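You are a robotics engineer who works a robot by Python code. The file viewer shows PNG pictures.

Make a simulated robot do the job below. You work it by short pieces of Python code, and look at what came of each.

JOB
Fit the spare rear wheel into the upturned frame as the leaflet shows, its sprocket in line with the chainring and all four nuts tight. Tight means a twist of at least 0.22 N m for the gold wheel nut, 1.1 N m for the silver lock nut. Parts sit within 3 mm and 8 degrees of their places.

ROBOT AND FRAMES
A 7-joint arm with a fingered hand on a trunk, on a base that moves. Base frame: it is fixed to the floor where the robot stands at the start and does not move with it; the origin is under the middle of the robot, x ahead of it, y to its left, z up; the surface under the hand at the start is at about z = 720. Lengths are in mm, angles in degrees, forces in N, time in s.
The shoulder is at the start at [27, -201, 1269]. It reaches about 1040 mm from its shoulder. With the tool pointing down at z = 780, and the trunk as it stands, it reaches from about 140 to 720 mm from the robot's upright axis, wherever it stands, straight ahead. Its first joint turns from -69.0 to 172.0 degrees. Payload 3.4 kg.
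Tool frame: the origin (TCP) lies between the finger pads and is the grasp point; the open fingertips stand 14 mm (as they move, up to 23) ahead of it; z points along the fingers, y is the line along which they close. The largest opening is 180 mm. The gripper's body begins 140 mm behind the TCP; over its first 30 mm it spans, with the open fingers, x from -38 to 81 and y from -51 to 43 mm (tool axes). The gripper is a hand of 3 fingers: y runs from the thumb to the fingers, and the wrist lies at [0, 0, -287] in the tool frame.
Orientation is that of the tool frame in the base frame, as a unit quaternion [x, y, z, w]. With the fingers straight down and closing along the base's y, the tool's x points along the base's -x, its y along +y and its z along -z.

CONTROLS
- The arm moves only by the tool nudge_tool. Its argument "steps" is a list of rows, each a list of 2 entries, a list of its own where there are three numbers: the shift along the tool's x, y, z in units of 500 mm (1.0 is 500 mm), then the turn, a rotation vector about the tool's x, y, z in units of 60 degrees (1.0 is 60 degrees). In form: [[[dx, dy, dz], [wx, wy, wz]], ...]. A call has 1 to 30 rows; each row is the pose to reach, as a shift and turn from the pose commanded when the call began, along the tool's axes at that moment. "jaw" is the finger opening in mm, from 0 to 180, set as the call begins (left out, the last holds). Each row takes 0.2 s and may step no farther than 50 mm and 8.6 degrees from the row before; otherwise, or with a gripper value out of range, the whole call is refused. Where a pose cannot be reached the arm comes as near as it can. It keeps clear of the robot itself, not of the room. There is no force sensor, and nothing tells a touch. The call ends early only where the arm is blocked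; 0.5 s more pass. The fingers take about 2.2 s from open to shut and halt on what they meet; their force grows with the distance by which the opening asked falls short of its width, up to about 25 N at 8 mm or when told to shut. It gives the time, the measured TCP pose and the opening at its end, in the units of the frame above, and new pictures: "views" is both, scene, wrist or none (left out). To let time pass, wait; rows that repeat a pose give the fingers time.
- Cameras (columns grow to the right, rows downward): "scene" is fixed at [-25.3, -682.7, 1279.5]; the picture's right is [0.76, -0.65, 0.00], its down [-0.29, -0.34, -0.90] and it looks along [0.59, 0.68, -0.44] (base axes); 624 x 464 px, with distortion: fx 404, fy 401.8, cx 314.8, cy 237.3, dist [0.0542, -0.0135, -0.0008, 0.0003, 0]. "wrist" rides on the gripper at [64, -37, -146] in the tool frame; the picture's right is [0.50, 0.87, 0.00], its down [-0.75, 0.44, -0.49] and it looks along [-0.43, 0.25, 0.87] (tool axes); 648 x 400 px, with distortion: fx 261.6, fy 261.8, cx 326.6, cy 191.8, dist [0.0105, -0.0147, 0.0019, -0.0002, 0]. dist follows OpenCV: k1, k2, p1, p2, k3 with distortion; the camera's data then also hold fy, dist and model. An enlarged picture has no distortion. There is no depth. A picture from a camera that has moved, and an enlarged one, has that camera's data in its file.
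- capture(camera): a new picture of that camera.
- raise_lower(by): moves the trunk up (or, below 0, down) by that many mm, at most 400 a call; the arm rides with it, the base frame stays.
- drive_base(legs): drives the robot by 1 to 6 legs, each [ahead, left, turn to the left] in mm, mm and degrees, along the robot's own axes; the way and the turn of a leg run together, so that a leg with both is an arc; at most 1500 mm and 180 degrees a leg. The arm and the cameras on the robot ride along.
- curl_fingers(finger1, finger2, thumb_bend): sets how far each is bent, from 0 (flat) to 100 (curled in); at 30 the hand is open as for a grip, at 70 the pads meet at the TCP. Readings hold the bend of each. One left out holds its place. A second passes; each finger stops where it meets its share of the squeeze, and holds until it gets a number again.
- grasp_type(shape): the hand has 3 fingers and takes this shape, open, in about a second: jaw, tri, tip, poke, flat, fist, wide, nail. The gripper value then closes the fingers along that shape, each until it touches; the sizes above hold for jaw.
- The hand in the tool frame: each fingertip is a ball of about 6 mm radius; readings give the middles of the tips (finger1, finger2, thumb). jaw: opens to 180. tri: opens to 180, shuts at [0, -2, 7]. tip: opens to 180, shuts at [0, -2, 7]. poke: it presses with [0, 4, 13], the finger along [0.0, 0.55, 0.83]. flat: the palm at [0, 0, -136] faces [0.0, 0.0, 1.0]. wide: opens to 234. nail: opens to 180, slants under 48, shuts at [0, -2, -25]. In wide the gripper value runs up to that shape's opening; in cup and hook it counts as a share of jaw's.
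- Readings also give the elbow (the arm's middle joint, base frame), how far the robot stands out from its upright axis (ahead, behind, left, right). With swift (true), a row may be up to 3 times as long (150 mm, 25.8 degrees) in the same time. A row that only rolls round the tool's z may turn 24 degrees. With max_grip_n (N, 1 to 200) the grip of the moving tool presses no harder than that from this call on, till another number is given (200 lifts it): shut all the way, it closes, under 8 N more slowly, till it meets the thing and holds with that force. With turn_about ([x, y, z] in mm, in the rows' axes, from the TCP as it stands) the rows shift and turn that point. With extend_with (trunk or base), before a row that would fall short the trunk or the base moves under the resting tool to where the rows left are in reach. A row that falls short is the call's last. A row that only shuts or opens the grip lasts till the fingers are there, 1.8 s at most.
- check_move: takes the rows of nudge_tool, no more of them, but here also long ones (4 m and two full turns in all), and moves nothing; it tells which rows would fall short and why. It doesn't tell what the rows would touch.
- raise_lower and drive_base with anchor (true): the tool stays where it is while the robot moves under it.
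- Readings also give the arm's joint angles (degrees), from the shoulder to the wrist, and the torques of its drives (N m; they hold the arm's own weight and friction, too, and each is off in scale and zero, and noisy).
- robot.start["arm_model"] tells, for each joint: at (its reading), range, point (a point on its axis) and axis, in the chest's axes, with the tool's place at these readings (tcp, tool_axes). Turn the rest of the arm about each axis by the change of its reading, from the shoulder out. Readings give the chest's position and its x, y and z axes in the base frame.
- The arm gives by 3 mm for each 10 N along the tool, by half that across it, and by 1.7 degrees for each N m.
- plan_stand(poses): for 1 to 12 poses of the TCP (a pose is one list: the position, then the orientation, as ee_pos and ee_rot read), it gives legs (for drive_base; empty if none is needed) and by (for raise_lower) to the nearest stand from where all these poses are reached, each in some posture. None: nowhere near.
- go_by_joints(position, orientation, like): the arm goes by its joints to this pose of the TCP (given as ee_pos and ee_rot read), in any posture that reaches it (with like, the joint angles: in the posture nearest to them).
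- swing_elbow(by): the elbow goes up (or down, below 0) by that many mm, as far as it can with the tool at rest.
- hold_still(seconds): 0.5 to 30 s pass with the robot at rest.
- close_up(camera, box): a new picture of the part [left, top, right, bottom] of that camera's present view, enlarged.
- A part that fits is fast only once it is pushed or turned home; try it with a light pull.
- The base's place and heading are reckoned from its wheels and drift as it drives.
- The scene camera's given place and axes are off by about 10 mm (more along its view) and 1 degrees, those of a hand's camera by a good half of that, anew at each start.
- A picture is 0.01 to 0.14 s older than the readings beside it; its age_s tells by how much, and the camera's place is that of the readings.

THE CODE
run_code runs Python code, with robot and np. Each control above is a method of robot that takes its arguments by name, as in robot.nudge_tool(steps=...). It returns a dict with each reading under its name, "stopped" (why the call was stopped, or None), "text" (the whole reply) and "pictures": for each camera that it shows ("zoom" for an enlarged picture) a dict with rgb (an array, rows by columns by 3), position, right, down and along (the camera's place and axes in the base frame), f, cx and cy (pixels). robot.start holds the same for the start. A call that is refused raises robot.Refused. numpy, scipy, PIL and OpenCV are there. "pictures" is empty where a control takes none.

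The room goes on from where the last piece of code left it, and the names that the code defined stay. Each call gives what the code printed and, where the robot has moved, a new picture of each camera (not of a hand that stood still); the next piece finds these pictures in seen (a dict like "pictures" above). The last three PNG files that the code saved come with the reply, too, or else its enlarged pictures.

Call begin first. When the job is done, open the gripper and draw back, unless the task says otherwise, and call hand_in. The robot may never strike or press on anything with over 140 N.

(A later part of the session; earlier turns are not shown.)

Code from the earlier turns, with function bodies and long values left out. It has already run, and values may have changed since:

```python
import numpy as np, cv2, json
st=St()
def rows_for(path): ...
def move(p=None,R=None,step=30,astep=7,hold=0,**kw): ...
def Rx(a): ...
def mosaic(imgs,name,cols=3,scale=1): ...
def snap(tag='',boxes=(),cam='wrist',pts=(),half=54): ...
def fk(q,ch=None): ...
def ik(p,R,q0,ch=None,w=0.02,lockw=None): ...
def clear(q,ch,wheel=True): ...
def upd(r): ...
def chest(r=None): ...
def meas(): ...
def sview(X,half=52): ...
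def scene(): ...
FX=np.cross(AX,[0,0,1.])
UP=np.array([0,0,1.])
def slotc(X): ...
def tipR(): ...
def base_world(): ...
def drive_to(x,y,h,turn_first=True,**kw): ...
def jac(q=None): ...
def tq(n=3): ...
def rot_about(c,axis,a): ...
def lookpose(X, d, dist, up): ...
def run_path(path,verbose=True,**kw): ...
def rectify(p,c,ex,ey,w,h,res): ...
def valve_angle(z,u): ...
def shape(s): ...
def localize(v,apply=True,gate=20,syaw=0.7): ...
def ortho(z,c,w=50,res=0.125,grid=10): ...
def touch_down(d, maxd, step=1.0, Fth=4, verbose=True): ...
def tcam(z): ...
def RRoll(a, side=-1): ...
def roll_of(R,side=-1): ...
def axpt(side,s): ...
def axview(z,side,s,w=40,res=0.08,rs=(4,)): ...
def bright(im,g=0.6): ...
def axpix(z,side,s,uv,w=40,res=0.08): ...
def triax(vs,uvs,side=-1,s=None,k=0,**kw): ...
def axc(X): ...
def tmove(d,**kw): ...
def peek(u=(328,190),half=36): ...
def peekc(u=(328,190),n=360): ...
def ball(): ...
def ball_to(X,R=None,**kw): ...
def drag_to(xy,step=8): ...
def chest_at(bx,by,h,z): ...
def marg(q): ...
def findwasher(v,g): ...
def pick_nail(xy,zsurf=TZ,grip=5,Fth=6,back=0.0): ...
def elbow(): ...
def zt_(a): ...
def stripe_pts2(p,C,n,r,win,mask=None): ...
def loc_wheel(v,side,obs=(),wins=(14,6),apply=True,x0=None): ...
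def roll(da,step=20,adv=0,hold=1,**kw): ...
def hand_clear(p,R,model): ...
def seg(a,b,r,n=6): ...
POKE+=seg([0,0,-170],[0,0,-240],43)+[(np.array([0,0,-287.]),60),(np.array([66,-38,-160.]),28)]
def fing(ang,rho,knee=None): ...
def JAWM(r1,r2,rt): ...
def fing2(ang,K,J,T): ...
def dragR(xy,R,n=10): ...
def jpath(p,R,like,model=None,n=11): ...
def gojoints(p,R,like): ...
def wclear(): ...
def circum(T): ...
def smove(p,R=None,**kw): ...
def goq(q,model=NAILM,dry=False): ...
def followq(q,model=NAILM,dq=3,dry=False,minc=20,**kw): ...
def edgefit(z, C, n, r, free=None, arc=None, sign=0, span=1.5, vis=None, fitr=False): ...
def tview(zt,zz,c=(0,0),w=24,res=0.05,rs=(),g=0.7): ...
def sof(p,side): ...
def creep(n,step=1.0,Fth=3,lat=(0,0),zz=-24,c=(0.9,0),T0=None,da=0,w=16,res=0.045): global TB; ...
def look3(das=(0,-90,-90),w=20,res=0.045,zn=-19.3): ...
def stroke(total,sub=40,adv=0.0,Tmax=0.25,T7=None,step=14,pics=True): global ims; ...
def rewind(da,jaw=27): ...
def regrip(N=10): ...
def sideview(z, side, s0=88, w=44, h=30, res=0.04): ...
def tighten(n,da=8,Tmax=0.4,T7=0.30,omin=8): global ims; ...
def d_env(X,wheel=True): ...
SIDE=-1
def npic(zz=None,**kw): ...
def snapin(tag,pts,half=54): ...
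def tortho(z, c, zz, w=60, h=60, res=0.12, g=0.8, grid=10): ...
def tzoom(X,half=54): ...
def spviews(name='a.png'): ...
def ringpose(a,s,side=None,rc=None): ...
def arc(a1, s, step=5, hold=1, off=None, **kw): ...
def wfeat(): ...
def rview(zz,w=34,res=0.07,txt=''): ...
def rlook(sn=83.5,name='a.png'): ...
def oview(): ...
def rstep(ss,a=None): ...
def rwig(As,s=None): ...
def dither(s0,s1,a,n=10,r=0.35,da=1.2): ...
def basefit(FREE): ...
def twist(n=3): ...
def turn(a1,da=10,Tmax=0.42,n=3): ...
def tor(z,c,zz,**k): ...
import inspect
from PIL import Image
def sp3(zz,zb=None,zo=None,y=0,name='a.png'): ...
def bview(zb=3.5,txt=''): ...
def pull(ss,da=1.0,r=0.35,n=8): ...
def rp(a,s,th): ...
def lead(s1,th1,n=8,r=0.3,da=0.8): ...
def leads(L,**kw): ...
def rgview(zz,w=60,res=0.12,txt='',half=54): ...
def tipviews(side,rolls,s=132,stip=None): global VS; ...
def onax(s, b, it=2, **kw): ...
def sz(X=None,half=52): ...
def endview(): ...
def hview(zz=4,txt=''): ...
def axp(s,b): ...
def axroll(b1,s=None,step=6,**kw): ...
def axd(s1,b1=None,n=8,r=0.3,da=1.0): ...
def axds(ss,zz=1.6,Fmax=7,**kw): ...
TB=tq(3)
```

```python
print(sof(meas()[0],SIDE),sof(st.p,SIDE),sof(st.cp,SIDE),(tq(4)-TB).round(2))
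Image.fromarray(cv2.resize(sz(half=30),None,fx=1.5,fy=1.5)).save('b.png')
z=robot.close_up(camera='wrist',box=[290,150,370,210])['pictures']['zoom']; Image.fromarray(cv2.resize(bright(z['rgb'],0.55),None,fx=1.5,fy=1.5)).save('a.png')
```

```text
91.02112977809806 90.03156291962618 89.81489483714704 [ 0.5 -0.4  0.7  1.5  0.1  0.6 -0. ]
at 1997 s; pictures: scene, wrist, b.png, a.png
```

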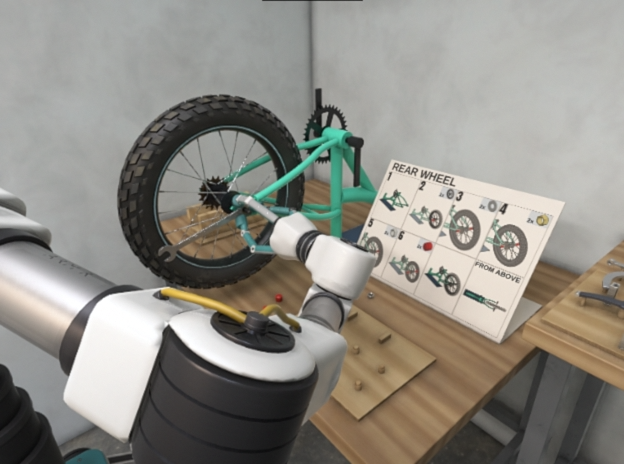

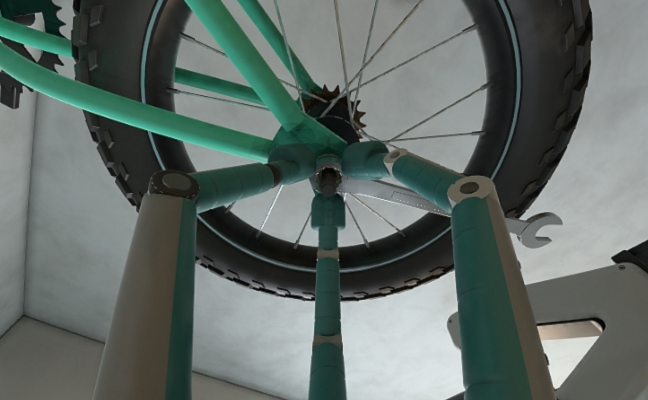

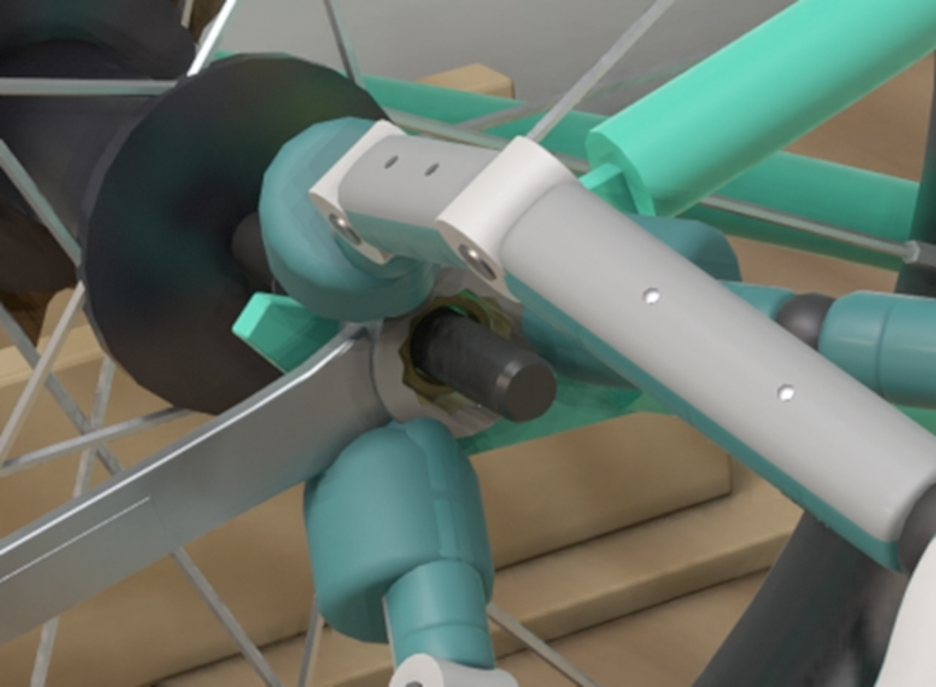

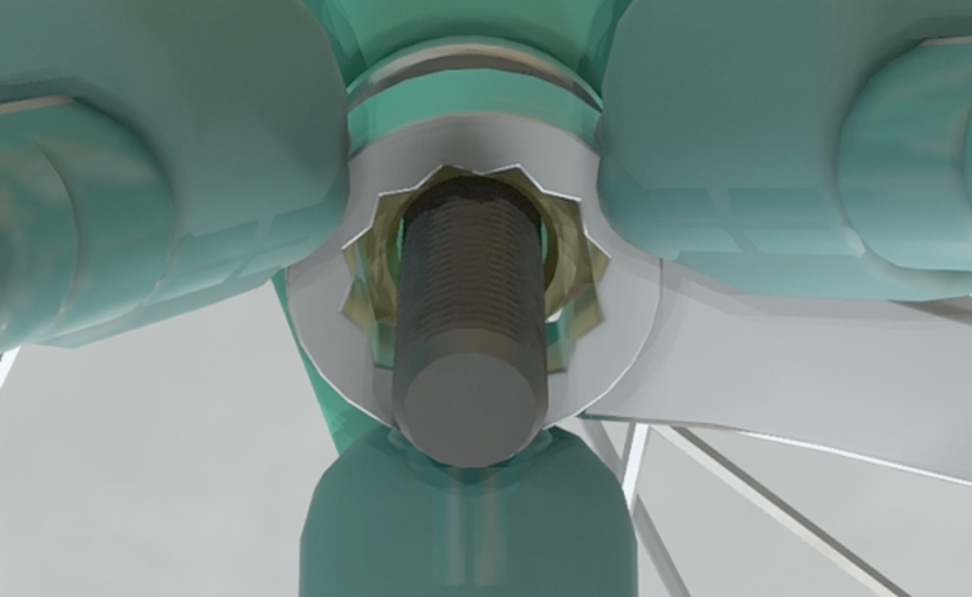

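```python
axds([(89,-96),(87.5,-98)],n=10,da=2,r=0.5,Fmax=6)
print(sof(meas()[0],SIDE))
def rz(): return bright(robot.close_up(camera='wrist',box=[290,150,370,210])['pictures']['zoom']['rgb'],0.55)
Image.fromarray(cv2.resize(rz(),None,fx=1.5,fy=1.5)).save('b.png')
```

```text
89.3 F 2.5 [-0.1  0.2 -0. ] [[13.9, 6.3, 7.3], [-13.1, 6.8, 6.9], [-1.0, -15.6, 6.6]] 21.0 [-0.2 -1.  -0.5]
88.9 F 3.5 [-0.   0.1 -0.1] [[13.9, 7.7, 7.5], [-13.1, 6.8, 6.9], [-1.0, -15.6, 6.6]] 21.0 [ 0.5 -2.1 -1.4]
89.15049737124897
at 2003 s; pictures: scene, wrist, a.png, b.png
```

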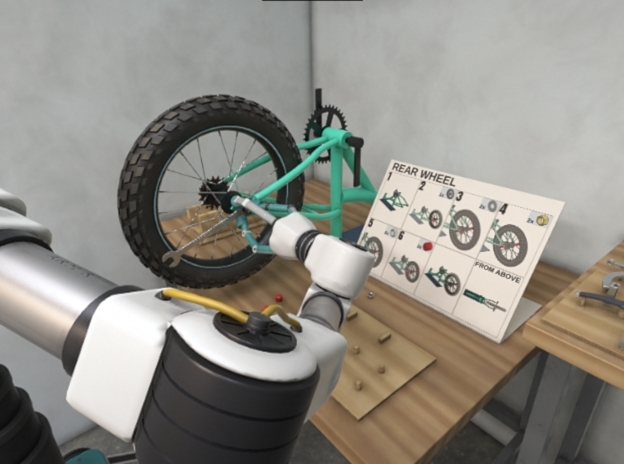

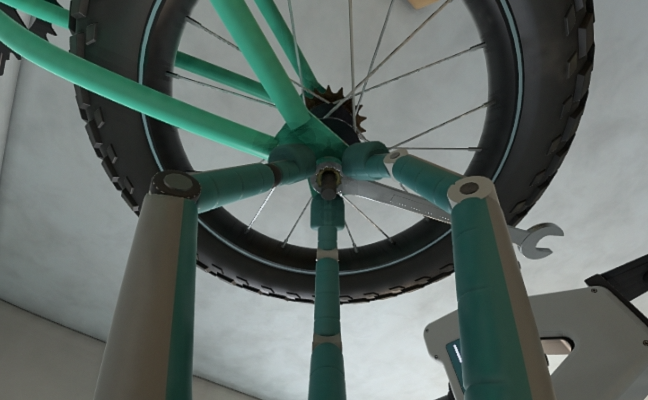

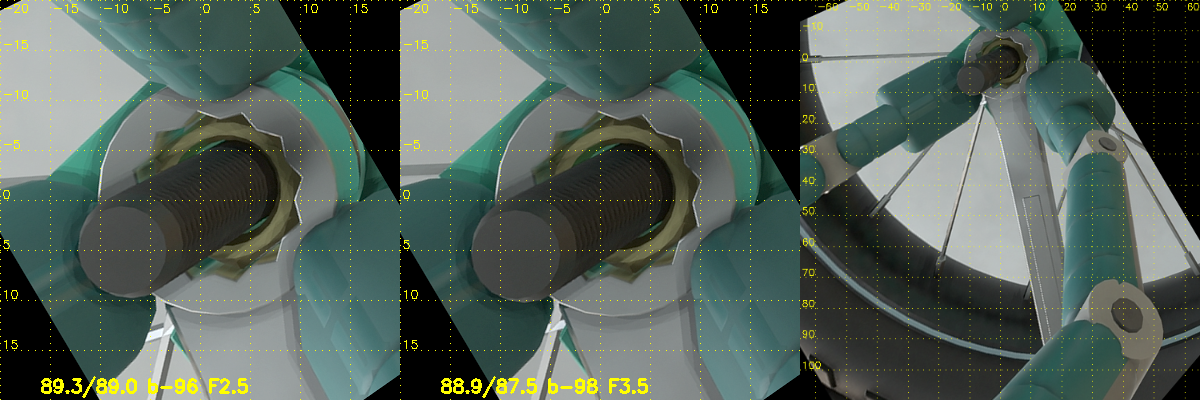

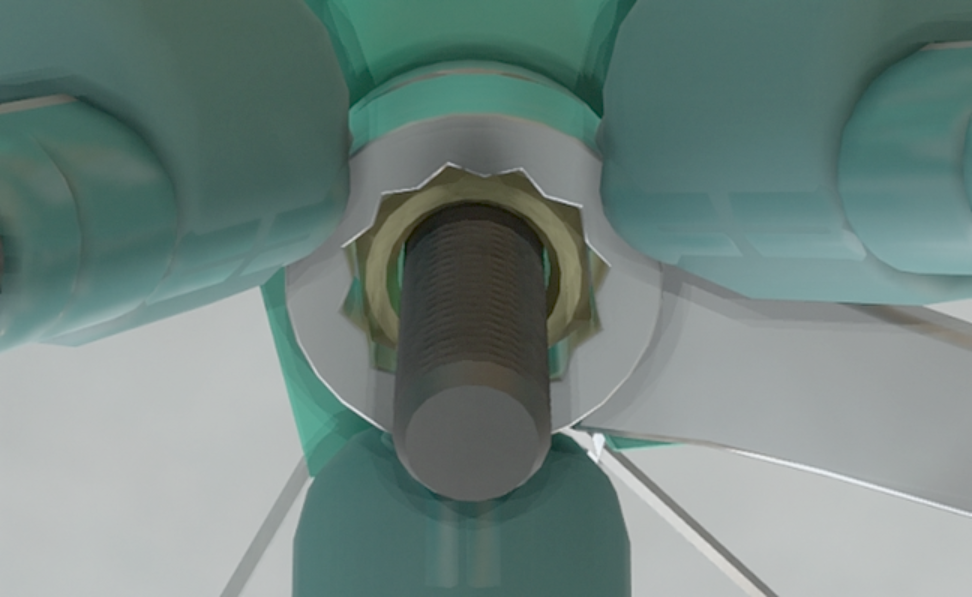

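```python
move(jaw=50,max_grip_n=200,hold=4,verbose=False); a=rz()
RC=np.zeros(3); axroll(st.b,130)
shape('poke'); print(st.r['fingertips'],st.r['bend']); print(POKE)
mosaic([a,cv2.resize(sz(),a.shape[1::-1])],'a.png',2,1)
def handle_angle(side=None,s=None,name='b.png'):
    side=SIDE if side is None else side; s=82 if s is None else s
    v=snap('h'); im=bright(rectify(v['c'],axpt(side,s),FX*(-side),-UP,400,400,0.5),0.7).copy()
    for a in range(0,360,10):
        d=-RRoll(a,side)[:,0]; u=np.array([d@(FX*(-side)),d@(-UP)])
        for r in range(40,195,6): cv2.circle(im,tuple(int(x) for x in 400+u*r*2),1,(255,255,0) if a%30==0 else (0,120,255),-1)
        if a%30==0: cv2.putText(im,'%d'%(a-360 if side<0 and a>0 else (a+180)%360-180),tuple(int(x) for x in 400+u*370-[15,0]),0,0.5,(255,0,0),1)
    Image.fromarray(im).save(name)
handle_angle()
```

```text
[[11.5, 7.5, -43.7], [-12.5, 8.2, -45.0], [-0.1, 4.2, 6.9]] [75.0, 75.0, 70.0]
[(array([0., 2., 2.]), 11), (array([ 0., -3., -3.]), 11), (array([ 0., -8., -8.]), 11), (array([ 0., -7., -6.]), 7), (array([  0., -17., -19.]), 7), (array([  0., -17., -19.]), 8), (array([  0. , -23.6, -27.4]), 8), (array([  0. , -30.2, -35.8]), 8), (array([  0. , -36.8, -44.2]), 8), (array([  0. , -43.4, -52.6]), 8), (array([  0., -50., -61.]), 8), (array([  0., -50., -61.]), 11), (array([  0., -46., -76.]), 11), (array([  0., -42., -91.]), 11), (array([   0.,  -38., -106.]), 11), (array([   0.,  -34., -121.]), 11), (array([   0.,  -30., -136.]), 11), (array([-16.,   9., -42.]), 11), (array([-28.,  16., -42.]), 11), (array([-28.,  16., -42.]), 8), (array([-37.8,  21.7, -42. ]), 8), (array([-47.5,  27.4, -42. ]), 8), (array([-47.5,  27.4, -42. ]), 9), (array([-53.2,  30.7, -50.2]), 9), (array([-58.9,  34. , -58.4]), 9), (array([-64.6,  37.4,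 -66.6]), 9), (array([-70.3,  40.7, -74.8]), 9), (array([-76.,  44., -83.]), 9), (array([-76.,  44., -83.]), 11), (array([-66. ,  38.2, -93.6]), 11), (array([ -56. ,   32.4, -104.2]), 11), (array([ -46. ,   26.6, -114.8]), 11), (array([ -36. ,   20.8, -125.4]), 11), (array([ -26.,   15., -136.]), 11), (array([ 16.,   9., -42.]), 11), (array([ 28.,  16., -42.]), 11), (array([ 28.,  16., -42.]), 8), (array([ 37.8,  21.7, -42. ]), 8), (array([ 47.5,  27.4, -42. ]), 8), (array([ 47.5,  27.4, -42. ]), 9), (array([ 53.2,  30.7, -50.2]), 9), (array([ 58.9,  34. , -58.4]), 9), (array([ 64.6,  37.4, -66.6]), 9), (array([ 70.3,  40.7, -74.8]), 9), (array([ 76.,  44., -83.]), 9), (array([ 76.,  44., -83.]), 11), (array([ 66. ,  38.2, -93.6]), 11), (array([  56. ,   32.4, -104.2]), 11), (array([  46. ,   26.6, -114.8]), 11), (array([  36. ,   20.8, -125.4]), 11), (array([  26.,   15., -136.]), 11), (array([   0.,    0., -170.]), 43), (array([   0.,    0., -184.]), 43), (array([   0.,    0., -198.]), 43), (array([   0.,    0., -212.]), 43), (array([   0.,    0., -226.]), 43), (array([   0.,    0., -240.]), 43), (array([   0.,    0., -287.]), 60), (array([  66.,  -38., -160.]), 28)]
at 2009 s; pictures: scene, wrist, a.png, b.png
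```

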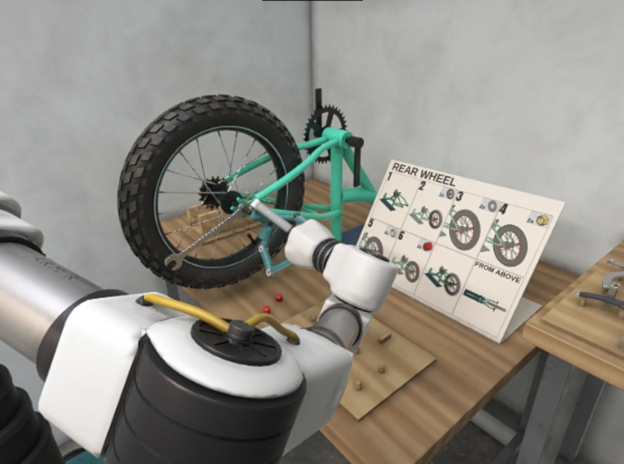

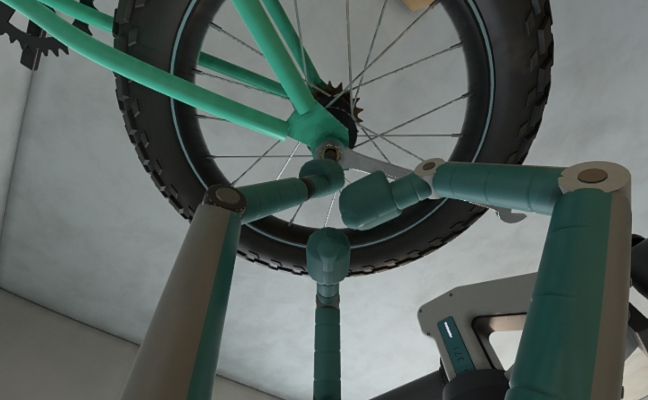

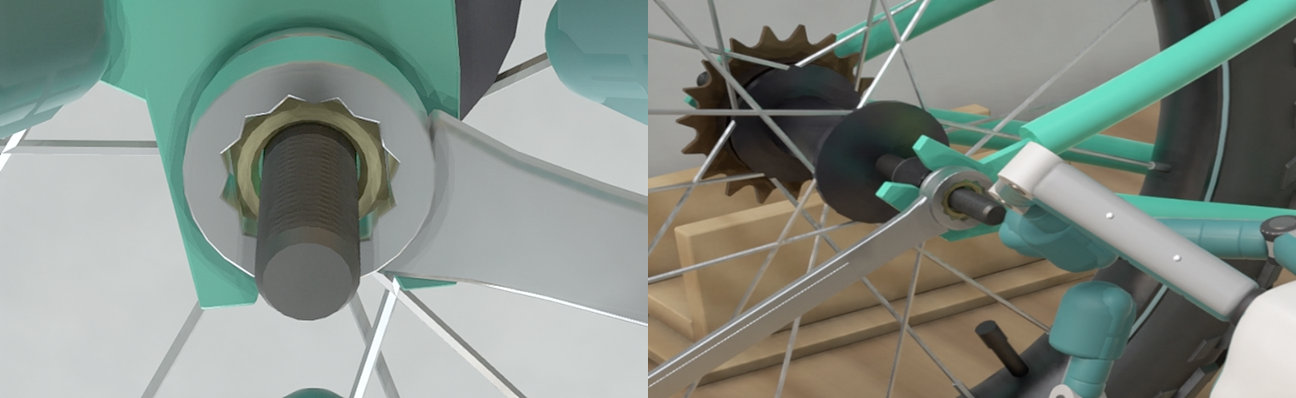

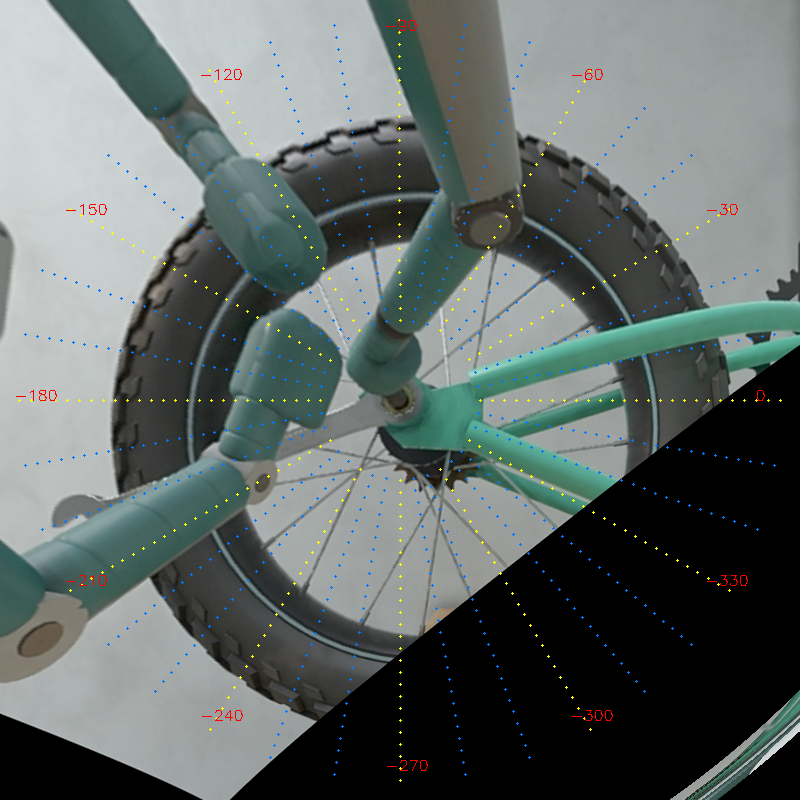

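```python
def pokepose(a,s,r=100,yb=12.5,side=None,wrap=180):
    side=SIDE if side is None else side; R=RRoll(a+wrap,side)
    return axpt(side,s)-R@np.array([-r,yb,0]),R
def parc(a1,s,r=None,step=5,hold=1,**kw):
    r=st.rr if r is None else r
    n=max(1,int(np.ceil(abs(a1-st.a)/step)),int(np.ceil(abs(s-st.s)/8))); path=[]
    for i in range(1,n+1):
        f=i/n; path.append(pokepose(st.a+(a1-st.a)*f,st.s+(s-st.s)*f,st.rr+(r-st.rr)*f))
    run_path(path+[path[-1]]*hold,verbose=False,**kw); st.a=a1; st.s=s; st.rr=r
p,R=pokepose(-210,125); print(hand_clear(p,R,POKE))
smove(p,R,hold=1,verbose=False); st.a=-210; st.s=125; st.rr=100
parc(-212,108); FREE=[]
for a in range(-205,-59,16):
    parc(a,108,step=4); FREE.append(wfeat()); print(a,st.q.round(0),FREE[-1]['T'][4:].round(2),round(clear(st.q,chest())[0]),st.fail)
BC=basefit(FREE)
```

```text
{'tire': 107, 'table': 95, 'axle': 60, 'stays': 93, 'stand': 434}
  clear 42 (2, 'scam') elbow [ -10. -506. 1084.]
-205 [  76.   79. -112.  117.    6.   52.   19.] [-0.2  0.3  0.3] 42 False
-189 [  78.   82. -112.  121.    5.   51.   37.] [-0.1  0.3  0.3] 40 False
-173 [  81.   84. -111.  124.    3.   50.   57.] [0.  0.2 0.3] 37 False
-157 [  83.   85. -109.  124.    2.   50.   78.] [0.1 0.3 0.3] 36 False
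-141 [  86.   85. -107.  124.    2.   50.   99.] [0.1 0.2 0.3] 36 False
-125 [  88.   83. -106.  122.    2.   51.  118.] [0.1 0.1 0.3] 38 False
-109 [  93.   80. -108.  119.    4.   52.  137.] [0.2 0.2 0.3] 40 False
-93 [  95.   77. -108.  115.    5.   53.  154.] [0.1 0.1 0.3] 46 False
-77 [  99.   73. -112.  110.    7.   54.  169.] [0.2 0.2 0.3] 59 False
-61 [ 119.   66. -139.  107.   22.   58.  172.] [0.  0.2 0.3] 77 False
base res [0. 0. 0.]
at 2031 s; pictures: scene, wrist
```

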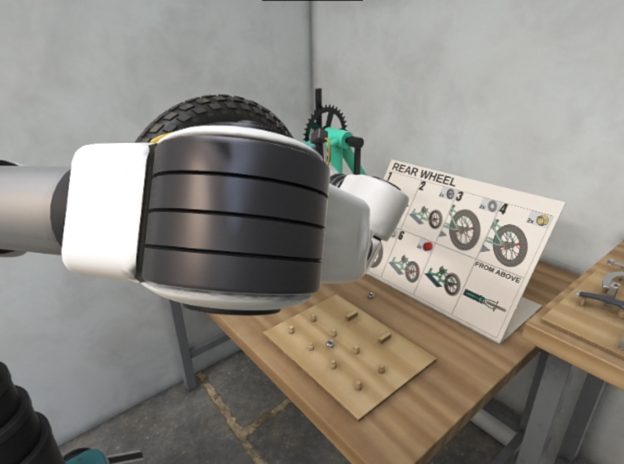

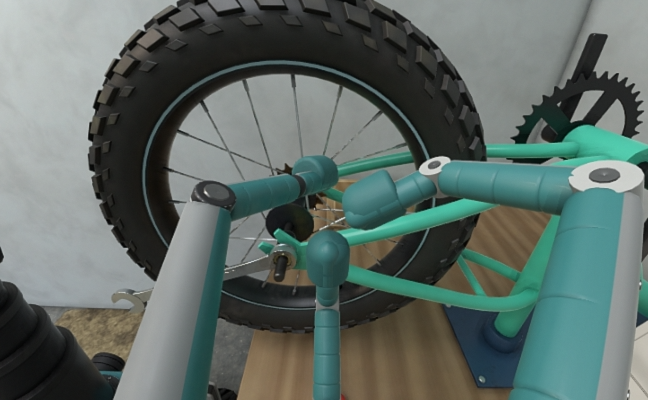

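```python
parc(-212,108,step=8); print(st.q.round(0),clear(st.q,chest()),elbow())
BC=basefit(FREE[:-1])
def ptw(n=3):
    T=tq(n)[4:]-np.array([1,np.cos(np.radians(st.a)),np.sin(np.radians(st.a))])@BC
    pp,RR,pts,axs=fk(st.q,chest()); r=(pp+RR[:,2]*3+RR[:,1]*6.5-pts[5])/1000
    A=np.array([[axs[j]@np.cross(r,RR[:,0]),axs[j]@np.cross(r,RR[:,1]),axs[j]@RR[:,2]] for j in (4,5,6)])
    Fx,Fy,M=np.linalg.solve(A,T); return st.rr/1000*Fy,Fx,Fy,M
parc(-209,108); print(np.round(ptw(),2))
parc(-209,83.5); print(np.round(ptw(),2),sof(meas()[0],SIDE))
def pview(txt=''):
    im=tortho(robot.close_up(camera='wrist',box=[230,110,430,310])['pictures']['zoom'],(-45,12),1.5,150,70,0.25,0.7,10); cv2.putText(im,txt,(40,im.shape[0]-8),0,0.6,(255,255,0),2); return im
mosaic([pview(),cv2.resize(sz(st.p,40),(600,400))[60:340]],'a.png',2,1)
```

```text
[  78.   75. -117.  114.    8.   53.    8.] (np.float64(47.37072673909503), (2, 'scam')) [  15.6 -493.4 1093.9]
base res [0. 0. 0.]
[ 0.   0.   0.2 -0. ]
[0.  0.2 0.1 0. ] 83.48088083297398
at 2039 s; pictures: scene, wrist, a.png
```

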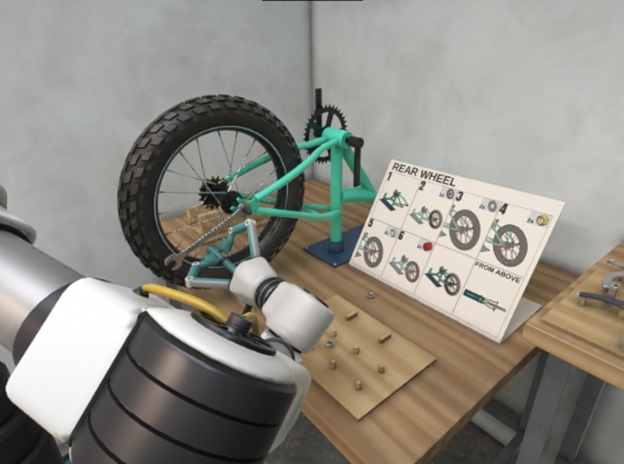

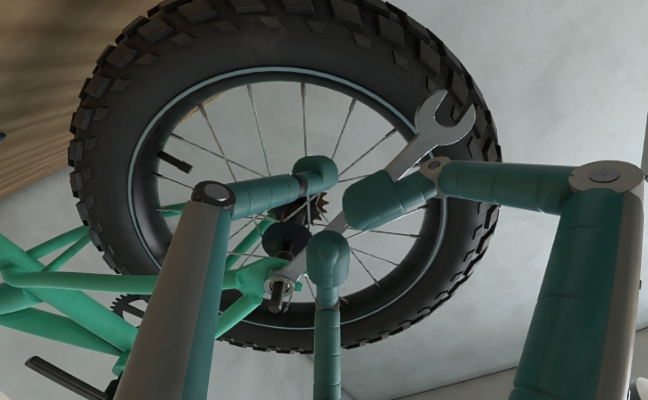

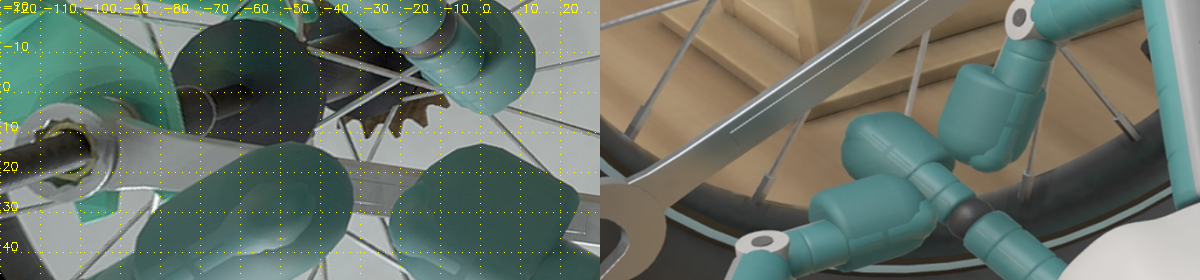

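```python
def pturn(As,Tmax=0.45,n=3,W=0.07):
    A=[]; out=[]
    for a in As:
        parc(a,st.s,step=3); t=ptw(n)
        gw=W*np.cos(np.radians(a))*(1 if SIDE<0 else -1)   # the spanner's own weight
        gw=W*float(np.cross(-RRoll(a,SIDE)[:,0],[0,0,-1])@RRoll(a,SIDE)[:,2])
        out.append((a,round(t[0]+gw,2),round(t[1],1),round(t[2],1),st.r['fingertips'][2],round(float(sof(st.p,SIDE)),1)))
        A.append(pview('a%.0f T%.2f'%(a,t[0]+gw)))
        if t[0]+gw>Tmax or st.fail: break
    print('a Tnut Fx Fy thumb s'); [print(o) for o in out]
    k=np.unique(np.linspace(0,len(A)-1,min(6,len(A))).round().astype(int)); mosaic([A[i] for i in k],'a.png',2,1); return out
o=pturn([-201,-197,-192,-184])
Image.fromarray(sz(st.p,40)).save('b.png')
```

```text
a Tnut Fx Fy thumb s
(-201, np.float64(-0.05), np.float64(0.6), np.float64(0.1), [0.1, 0.0, 6.8], 82.7)
(-197, np.float64(0.0), np.float64(0.8), np.float64(0.7), [-0.2, 0.4, 7.3], 82.8)
(-192, np.float64(-0.01), np.float64(1.0), np.float64(0.6), [0.5, 0.2, 8.8], 84.6)
(-184, np.float64(0.06), np.float64(1.1), np.float64(1.3), [-0.4, -0.6, 7.6], 84.0)
at 2047 s; pictures: scene, wrist, a.png, b.png
```

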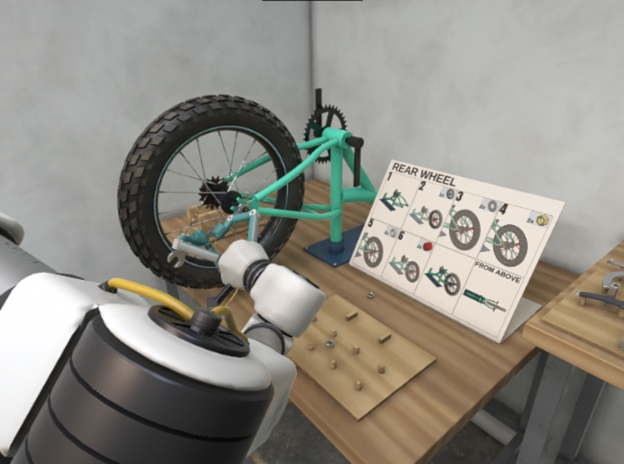

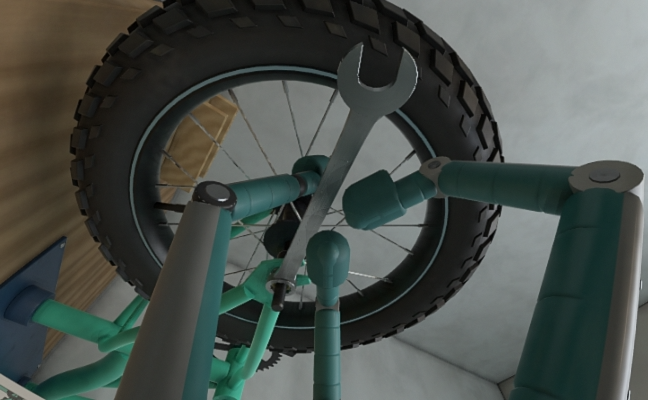

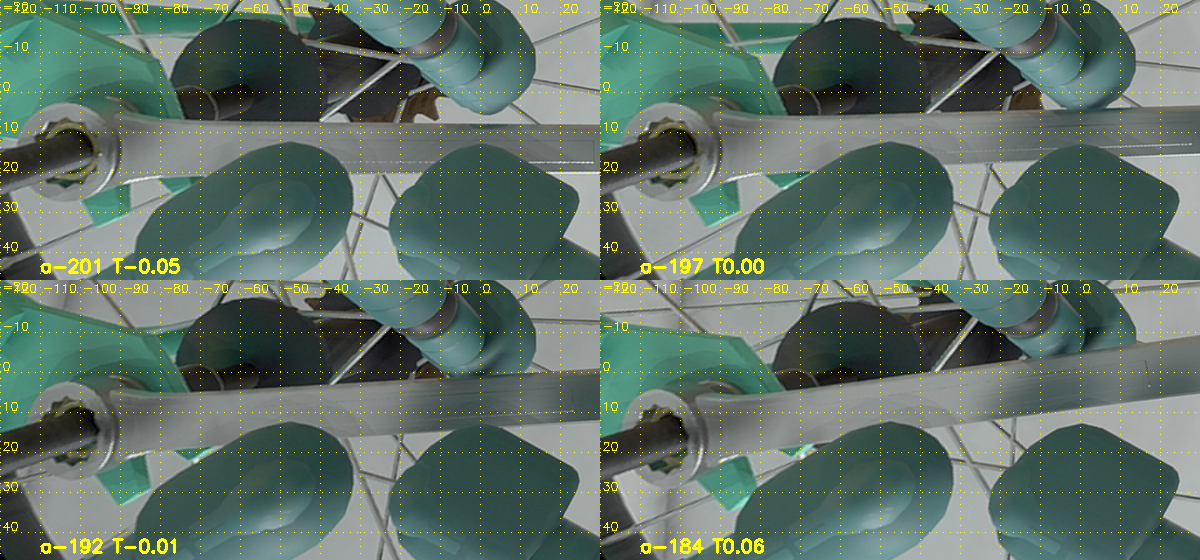

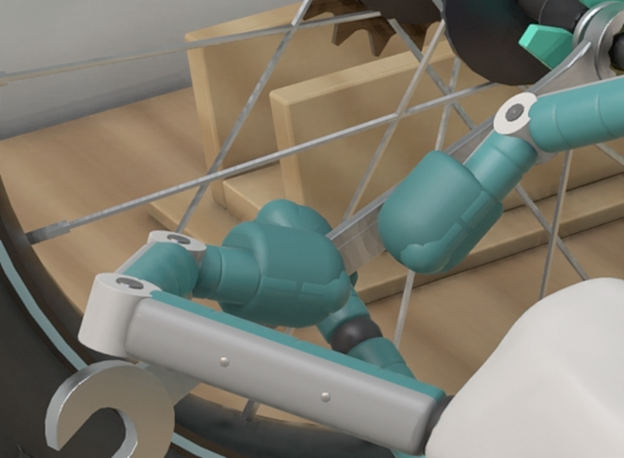

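```python
a=bright(robot.close_up(camera='wrist',box=[245,255,325,320])['pictures']['zoom']['rgb'],0.6)
b=sz(half=26)
Image.fromarray(cv2.resize(a,None,fx=1.4,fy=1.4)).save('a.png'); Image.fromarray(cv2.resize(b,None,fx=1.4,fy=1.4)).save('b.png')
Image.fromarray(cv2.resize(sz(axpt(SIDE,85)+[-90,0,-20],60),None,fx=1.4,fy=1.4)).save('c.png')
```

```text
at 2047 s; pictures: a.png, b.png, c.png
```

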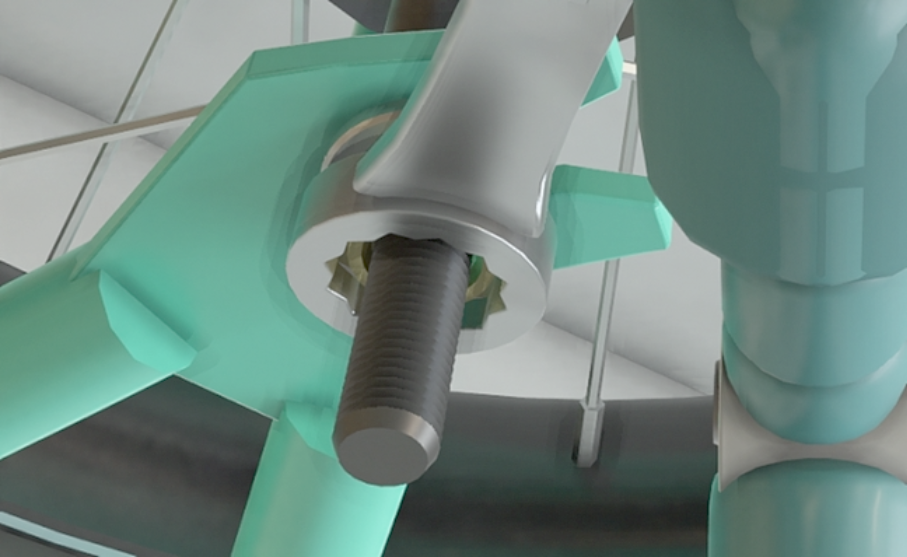

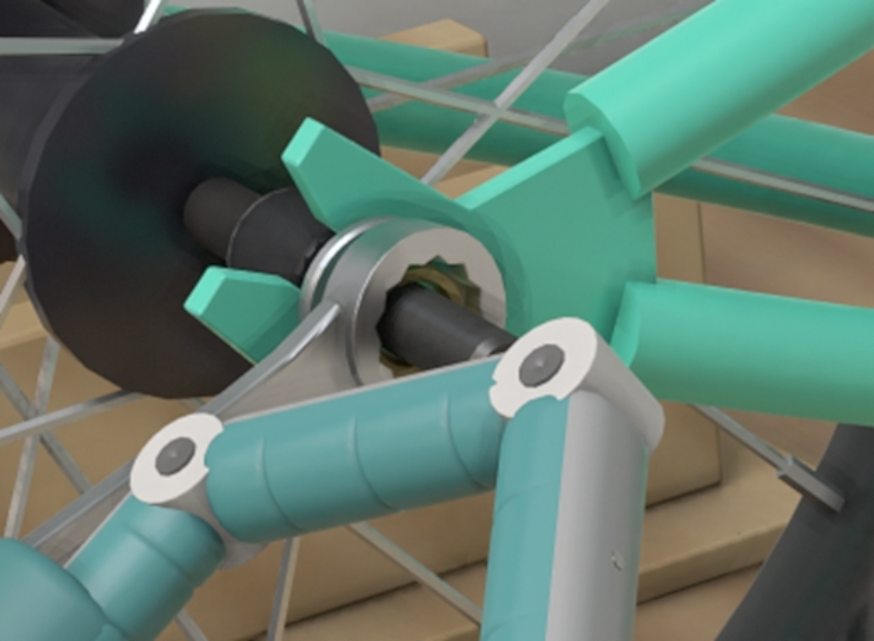

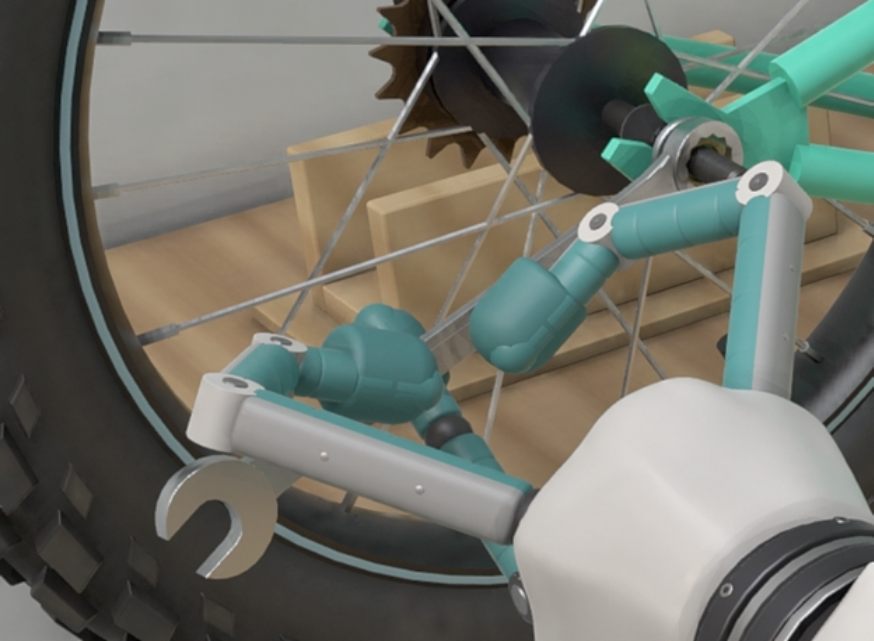

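```python
PC=np.array([0,-8.5,-16.])
def pp2(a,s,r,th,side=None):
    side=SIDE if side is None else side; R0=RRoll(a+180,side); R=R0@Rx(th)
    return axpt(side,s)+R0@np.array([r,-6,0])-R@PC,R
print(pp2(-192.7,99.5,102,0)[0]-st.cp)
for a in (-192,-160,-130,-100,-80):
    p,R=pp2(a,80.5,102,42); q=ik(p,R,st.q,chest()) if 'ch' in inspect.signature(ik).parameters else None
    print(a,p.round(0),hand_clear(p,R,POKE[:17]+POKE[-8:]),(p-R[:,2]*287).round(0))
```

```text
[-1.2  0.  -0.5]
-192 [257.  10. 938.] {'tire': 59, 'table': 211, 'axle': 81, 'stays': 86, 'stand': 391} [ 213. -202. 1126.]
-160 [255.  10. 995.] {'tire': 59, 'table': 267, 'axle': 82, 'stays': 91, 'stand': 414} [ 316. -204. 1175.]
-130 [ 281.   10. 1041.] {'tire': 58, 'table': 313, 'axle': 82, 'stays': 94, 'stand': 430} [ 424. -206. 1165.]
-100 [ 327.    9. 1068.] {'tire': 58, 'table': 322, 'axle': 83, 'stays': 93, 'stand': 436} [ 511. -208. 1102.]
-80 [ 362.    8. 1072.] {'tire': 57, 'table': 259, 'axle': 84, 'stays': 81, 'stand': 433} [ 547. -209. 1039.]
at 2047 s; pictures: none, as the robot has not moved
```

```python
q=st.q.copy()
for a,s,th in [(-192.7,99,14),(-192.7,92,28),(-192,80.5,42),(-160,80.5,42),(-130,80.5,42),(-100,80.5,42),(-80,80.5,42)]:
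    p,R=pp2(a,s,102,th); q,e=ik(p,R,q,chest()); print(a,th,q.round(0),round(e,1),clear(q,chest()))
path=[pp2(a,s,102,th) for a,s,th in [(-192.7,99,14),(-192.7,92,28),(-192,80.5,42),(-160,80.5,42),(-130,80.5,42),(-100,80.5,42),(-80,80.5,42)]]
print(robot.check_move(steps=rows_for(path))['text'])
upd(robot.curl_fingers(finger1=88,finger2=88)); print(st.r['fingertips'],st.r['bend'])
```

```text
-192.7 14 [  94.   83. -122.  127.   -9.   37.   51.] 0.0 (np.float64(38.64028105033495), (2, 'scam'))
-192.7 28 [ 106.   82. -124.  129.  -36.   32.   82.] 0.0 (np.float64(37.54479112289448), (2, 'scam'))
-192 42 [ 121.   75. -127.  131.  -60.   34.  118.] 0.0 (np.float64(49.661372373864026), (2, 'scam'))
-160 42 [ 121.   65. -123.  116.  -33.   57.  125.] 0.0 (np.float64(56.96144026998836), (4, 'frame'))
-130 42 [ 116.   53. -123.   98.  -13.   77.  134.] 0.0 (np.float64(52.41978173361896), (4, 'frame'))
-100 42 [ 108.   42. -125.   81.    4.   95.  146.] 0.0 (np.float64(45.56963270506999), (4, 'frame'))
-80 42 [ 101.   36. -127.   71.   16.  104.  158.] 0.0 (np.float64(42.77646223452311), (4, 'frame'))
every row is in reach
fingertips at the last pose, as now bent (base frame): [[394.0, -22.0, 1077.0], [389.0, -22.0, 1050.0], [351.0, 14.0, 1071.0]]
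[[4.0, -0.2, -22.8], [-4.4, -0.8, -21.6], [0.1, -0.9, 7.9]] [75.0, 75.0, 70.0]
at 2049 s; pictures: scene, wrist
```

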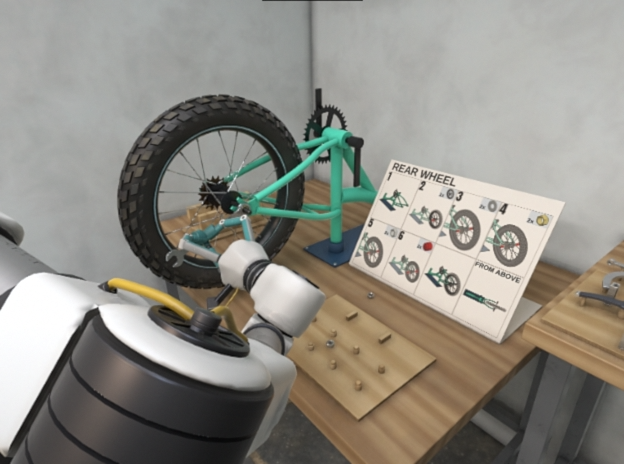

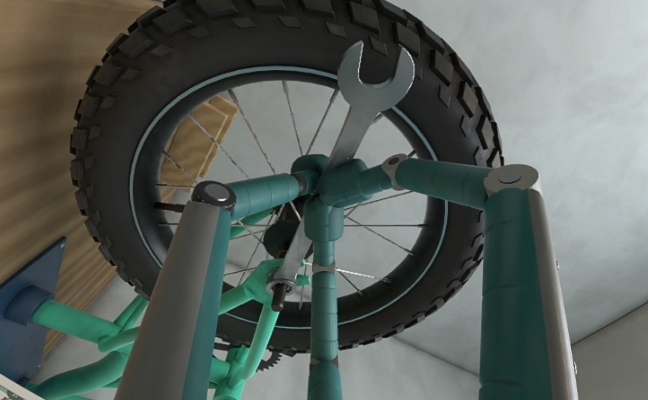

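```python
def ringz(): 
    v=snap('r',pts=[axpt(SIDE,84)],half=36); return bright(v['z'][0]['rgb'],0.6)
A=[]
for s in (77,71,67):
    parc(st.a,s,step=3); t=ptw(1); print(round(sof(st.p,SIDE),1),np.round(t,2),st.r['fingertips']); A+= [ringz(),cv2.resize(sz(half=26),(648,398))]
mosaic(A,'a.png',2,0.75)
```

```text
78.4 [0.1 0.5 0.5 0. ] [[2.9, -3.9, -17.1], [-4.4, -2.4, -16.5], [-0.2, -2.3, 8.3]]
71.0 [ 0.1 -0.6  0.8 -0. ] [[2.9, -3.9, -17.1], [-4.4, -2.4, -16.5], [0.7, -1.5, 8.0]]
67.1 [ 0.1  0.2  0.5 -0. ] [[2.9, -3.9, -17.1], [-4.4, -2.4, -16.5], [0.7, -1.5, 8.0]]
at 2051 s; pictures: scene, wrist, a.png
```

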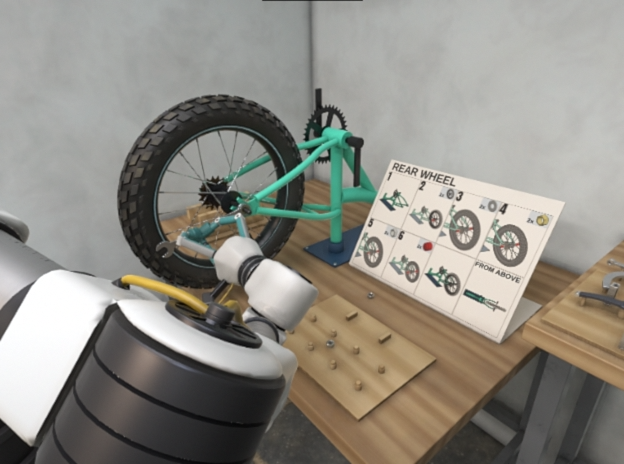

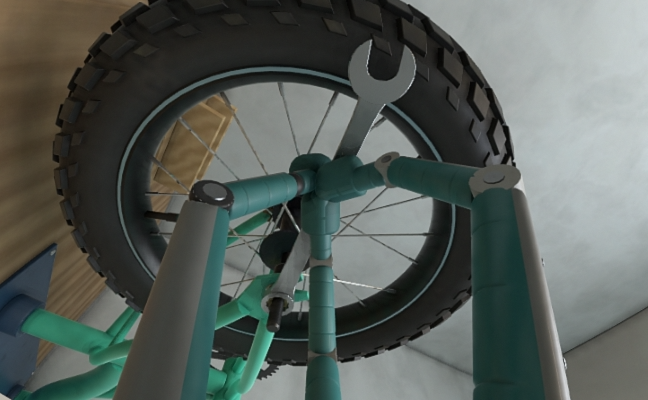

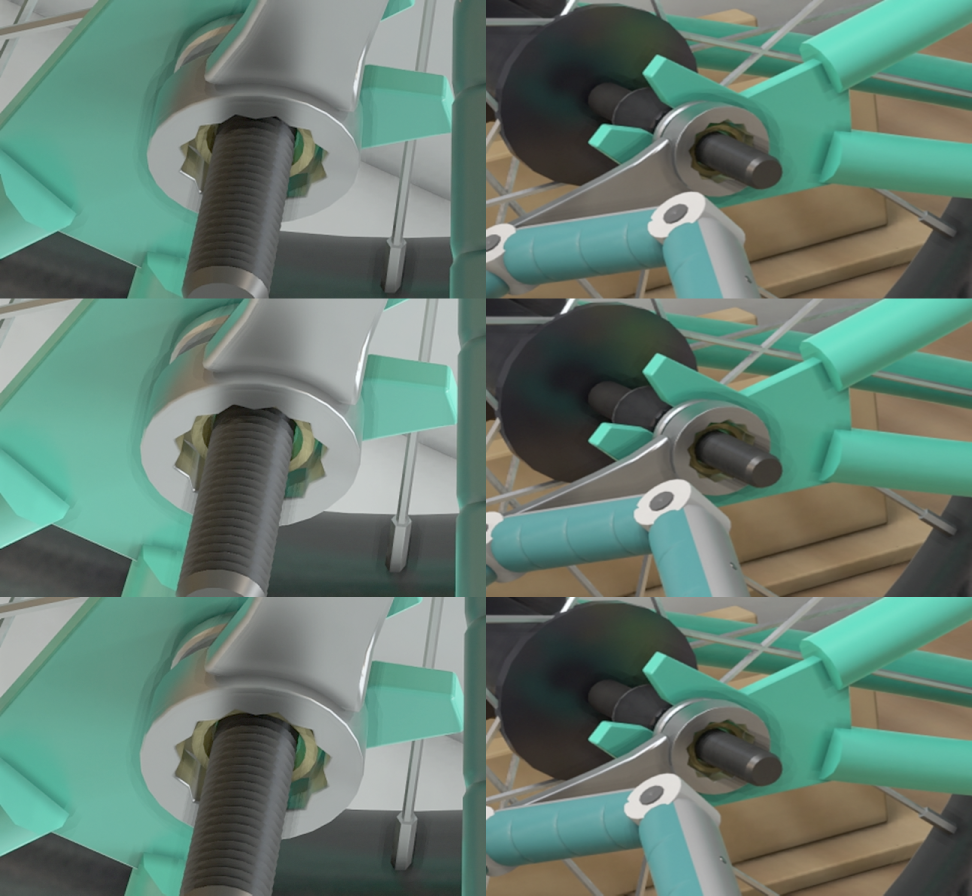

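```python
def openend(a,s=83,name='a.png',side=None,w=70):
    side=SIDE if side is None else side; R0=RRoll(a,side); X=axpt(side,s)-R0[:,0]*168
    v=snap('o',pts=[X],half=70); c=sview(X,26); ims=[]
    for z in (v['zc'][0],c):
        im=bright(rectify(z,X,R0[:,0],R0[:,1],w,w,0.14),0.7).copy(); n=im.shape[0]
        for k in range(-30,31,10):
            i=int((k+w/2)/0.14); im[i,::6]=(255,255,0); im[::6,i]=(255,255,0)
        ims.append(im)
    mosaic(ims,name,2,1)
    for z in (v['zc'][0],c):
        d=X-np.array(z['position']); d=R0.T@d; print('shift per mm deeper',(-d[:2]/d[2]).round(2))
openend(-194)
```

```text
shift per mm deeper [-0.   0.2]
shift per mm deeper [-0.2 -0.6]
at 2051 s; pictures: a.png
```

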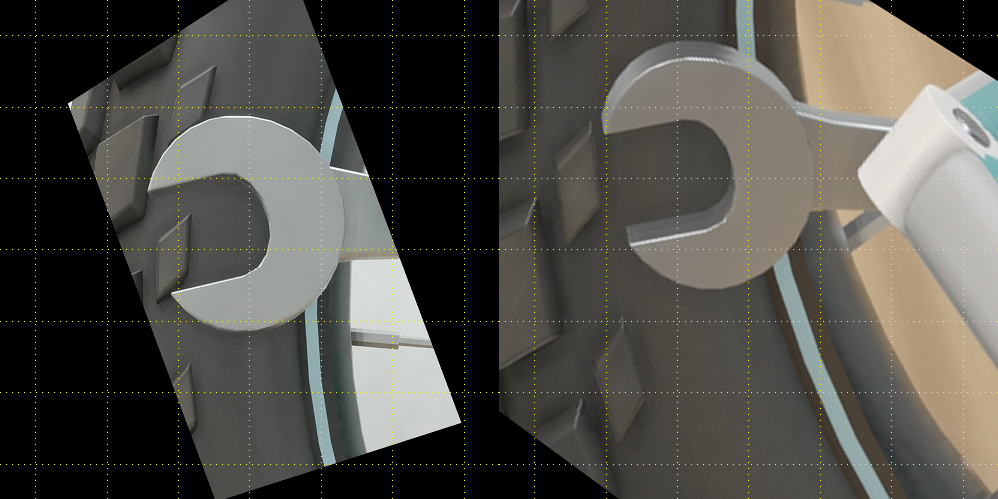

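```python
def pturn(As,Tmax=0.45,n=3,W=0.07,step=3):
    A=[]; out=[]
    for a in As:
        parc(a,st.s,step=step); t=ptw(n)
        gw=W*float(np.cross(-RRoll(a,SIDE)[:,0],[0,0,-1])@RRoll(a,SIDE)[:,2])
        out.append((a,round(float(t[0]+gw),2),round(float(t[1]),1),round(float(t[2]),1),st.r['fingertips'],round(float(sof(st.p,SIDE)),1)))
        im=cv2.resize(ringz(),(486,298)); cv2.putText(im,'a%.0f T%.2f'%(a,t[0]+gw),(10,290),0,0.6,(255,255,0),2); A.append(im)
        if t[0]+gw>Tmax or st.fail: break
    print('a Tnut Fx Fy tips s'); [print(o) for o in out]
    k=np.unique(np.linspace(0,len(A)-1,min(6,len(A))).round().astype(int)); mosaic([A[i] for i in k],'a.png',min(3,len(k)),1); return out
parc(st.a,72.5,step=3)
o=pturn([-181,-177,-171])
```

```text
a Tnut Fx Fy tips s
(-181, 0.1, 1.6, 1.7, [[2.9, -3.9, -17.1], [-4.0, -3.8, -17.2], [0.7, -1.5, 8.0]], 72.9)
(-177, 0.2, 1.2, 2.7, [[2.9, -3.9, -17.1], [-4.0, -3.8, -17.2], [0.2, -2.9, 8.2]], 73.3)
(-171, 0.17, 2.0, 2.4, [[2.9, -3.9, -17.1], [-4.0, -3.8, -17.2], [0.2, -2.9, 8.2]], 73.2)
at 2058 s; pictures: scene, wrist, a.png
```

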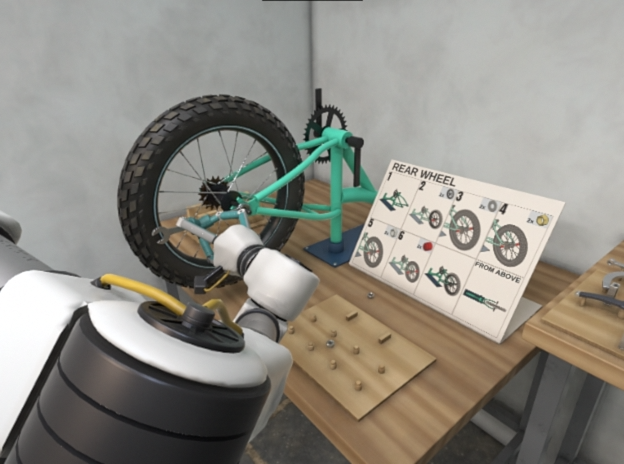

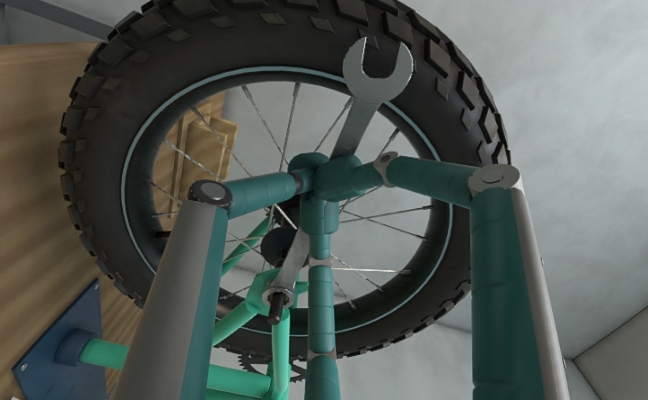

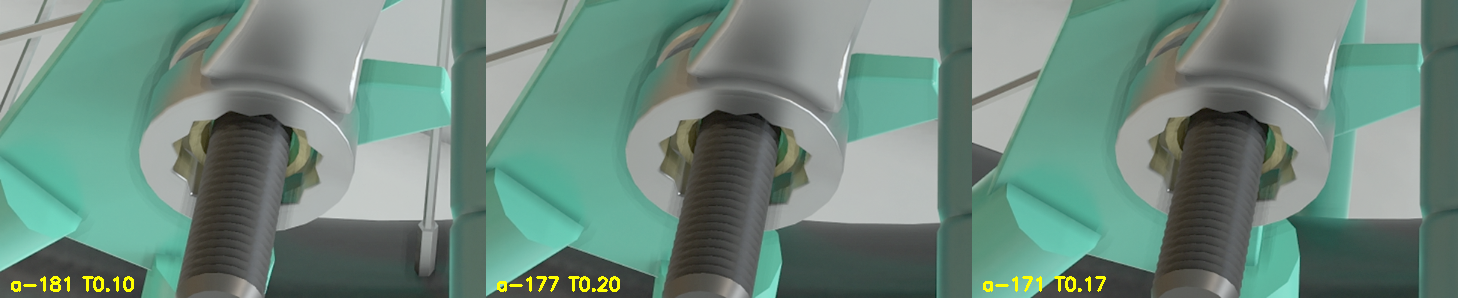

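```python
o=pturn([-160,-148,-136,-124,-112],Tmax=0.45)
```

```text
a Tnut Fx Fy tips s
(-160, 0.21, 0.0, 2.8, [[3.2, -3.8, -16.9], [-4.0, -3.8, -17.2], [0.2, -2.9, 8.2]], 73.1)
(-148, 0.31, 0.3, 3.7, [[2.4, -4.8, -17.0], [-4.0, -3.8, -17.2], [0.7, -4.4, 9.1]], 72.7)
(-136, 0.98, 3.1, 10.3, [[2.4, -4.8, -17.0], [-4.0, -5.1, -16.3], [-0.8, -11.5, 11.2]], 74.1)
at 2065 s; pictures: scene, wrist, a.png
```

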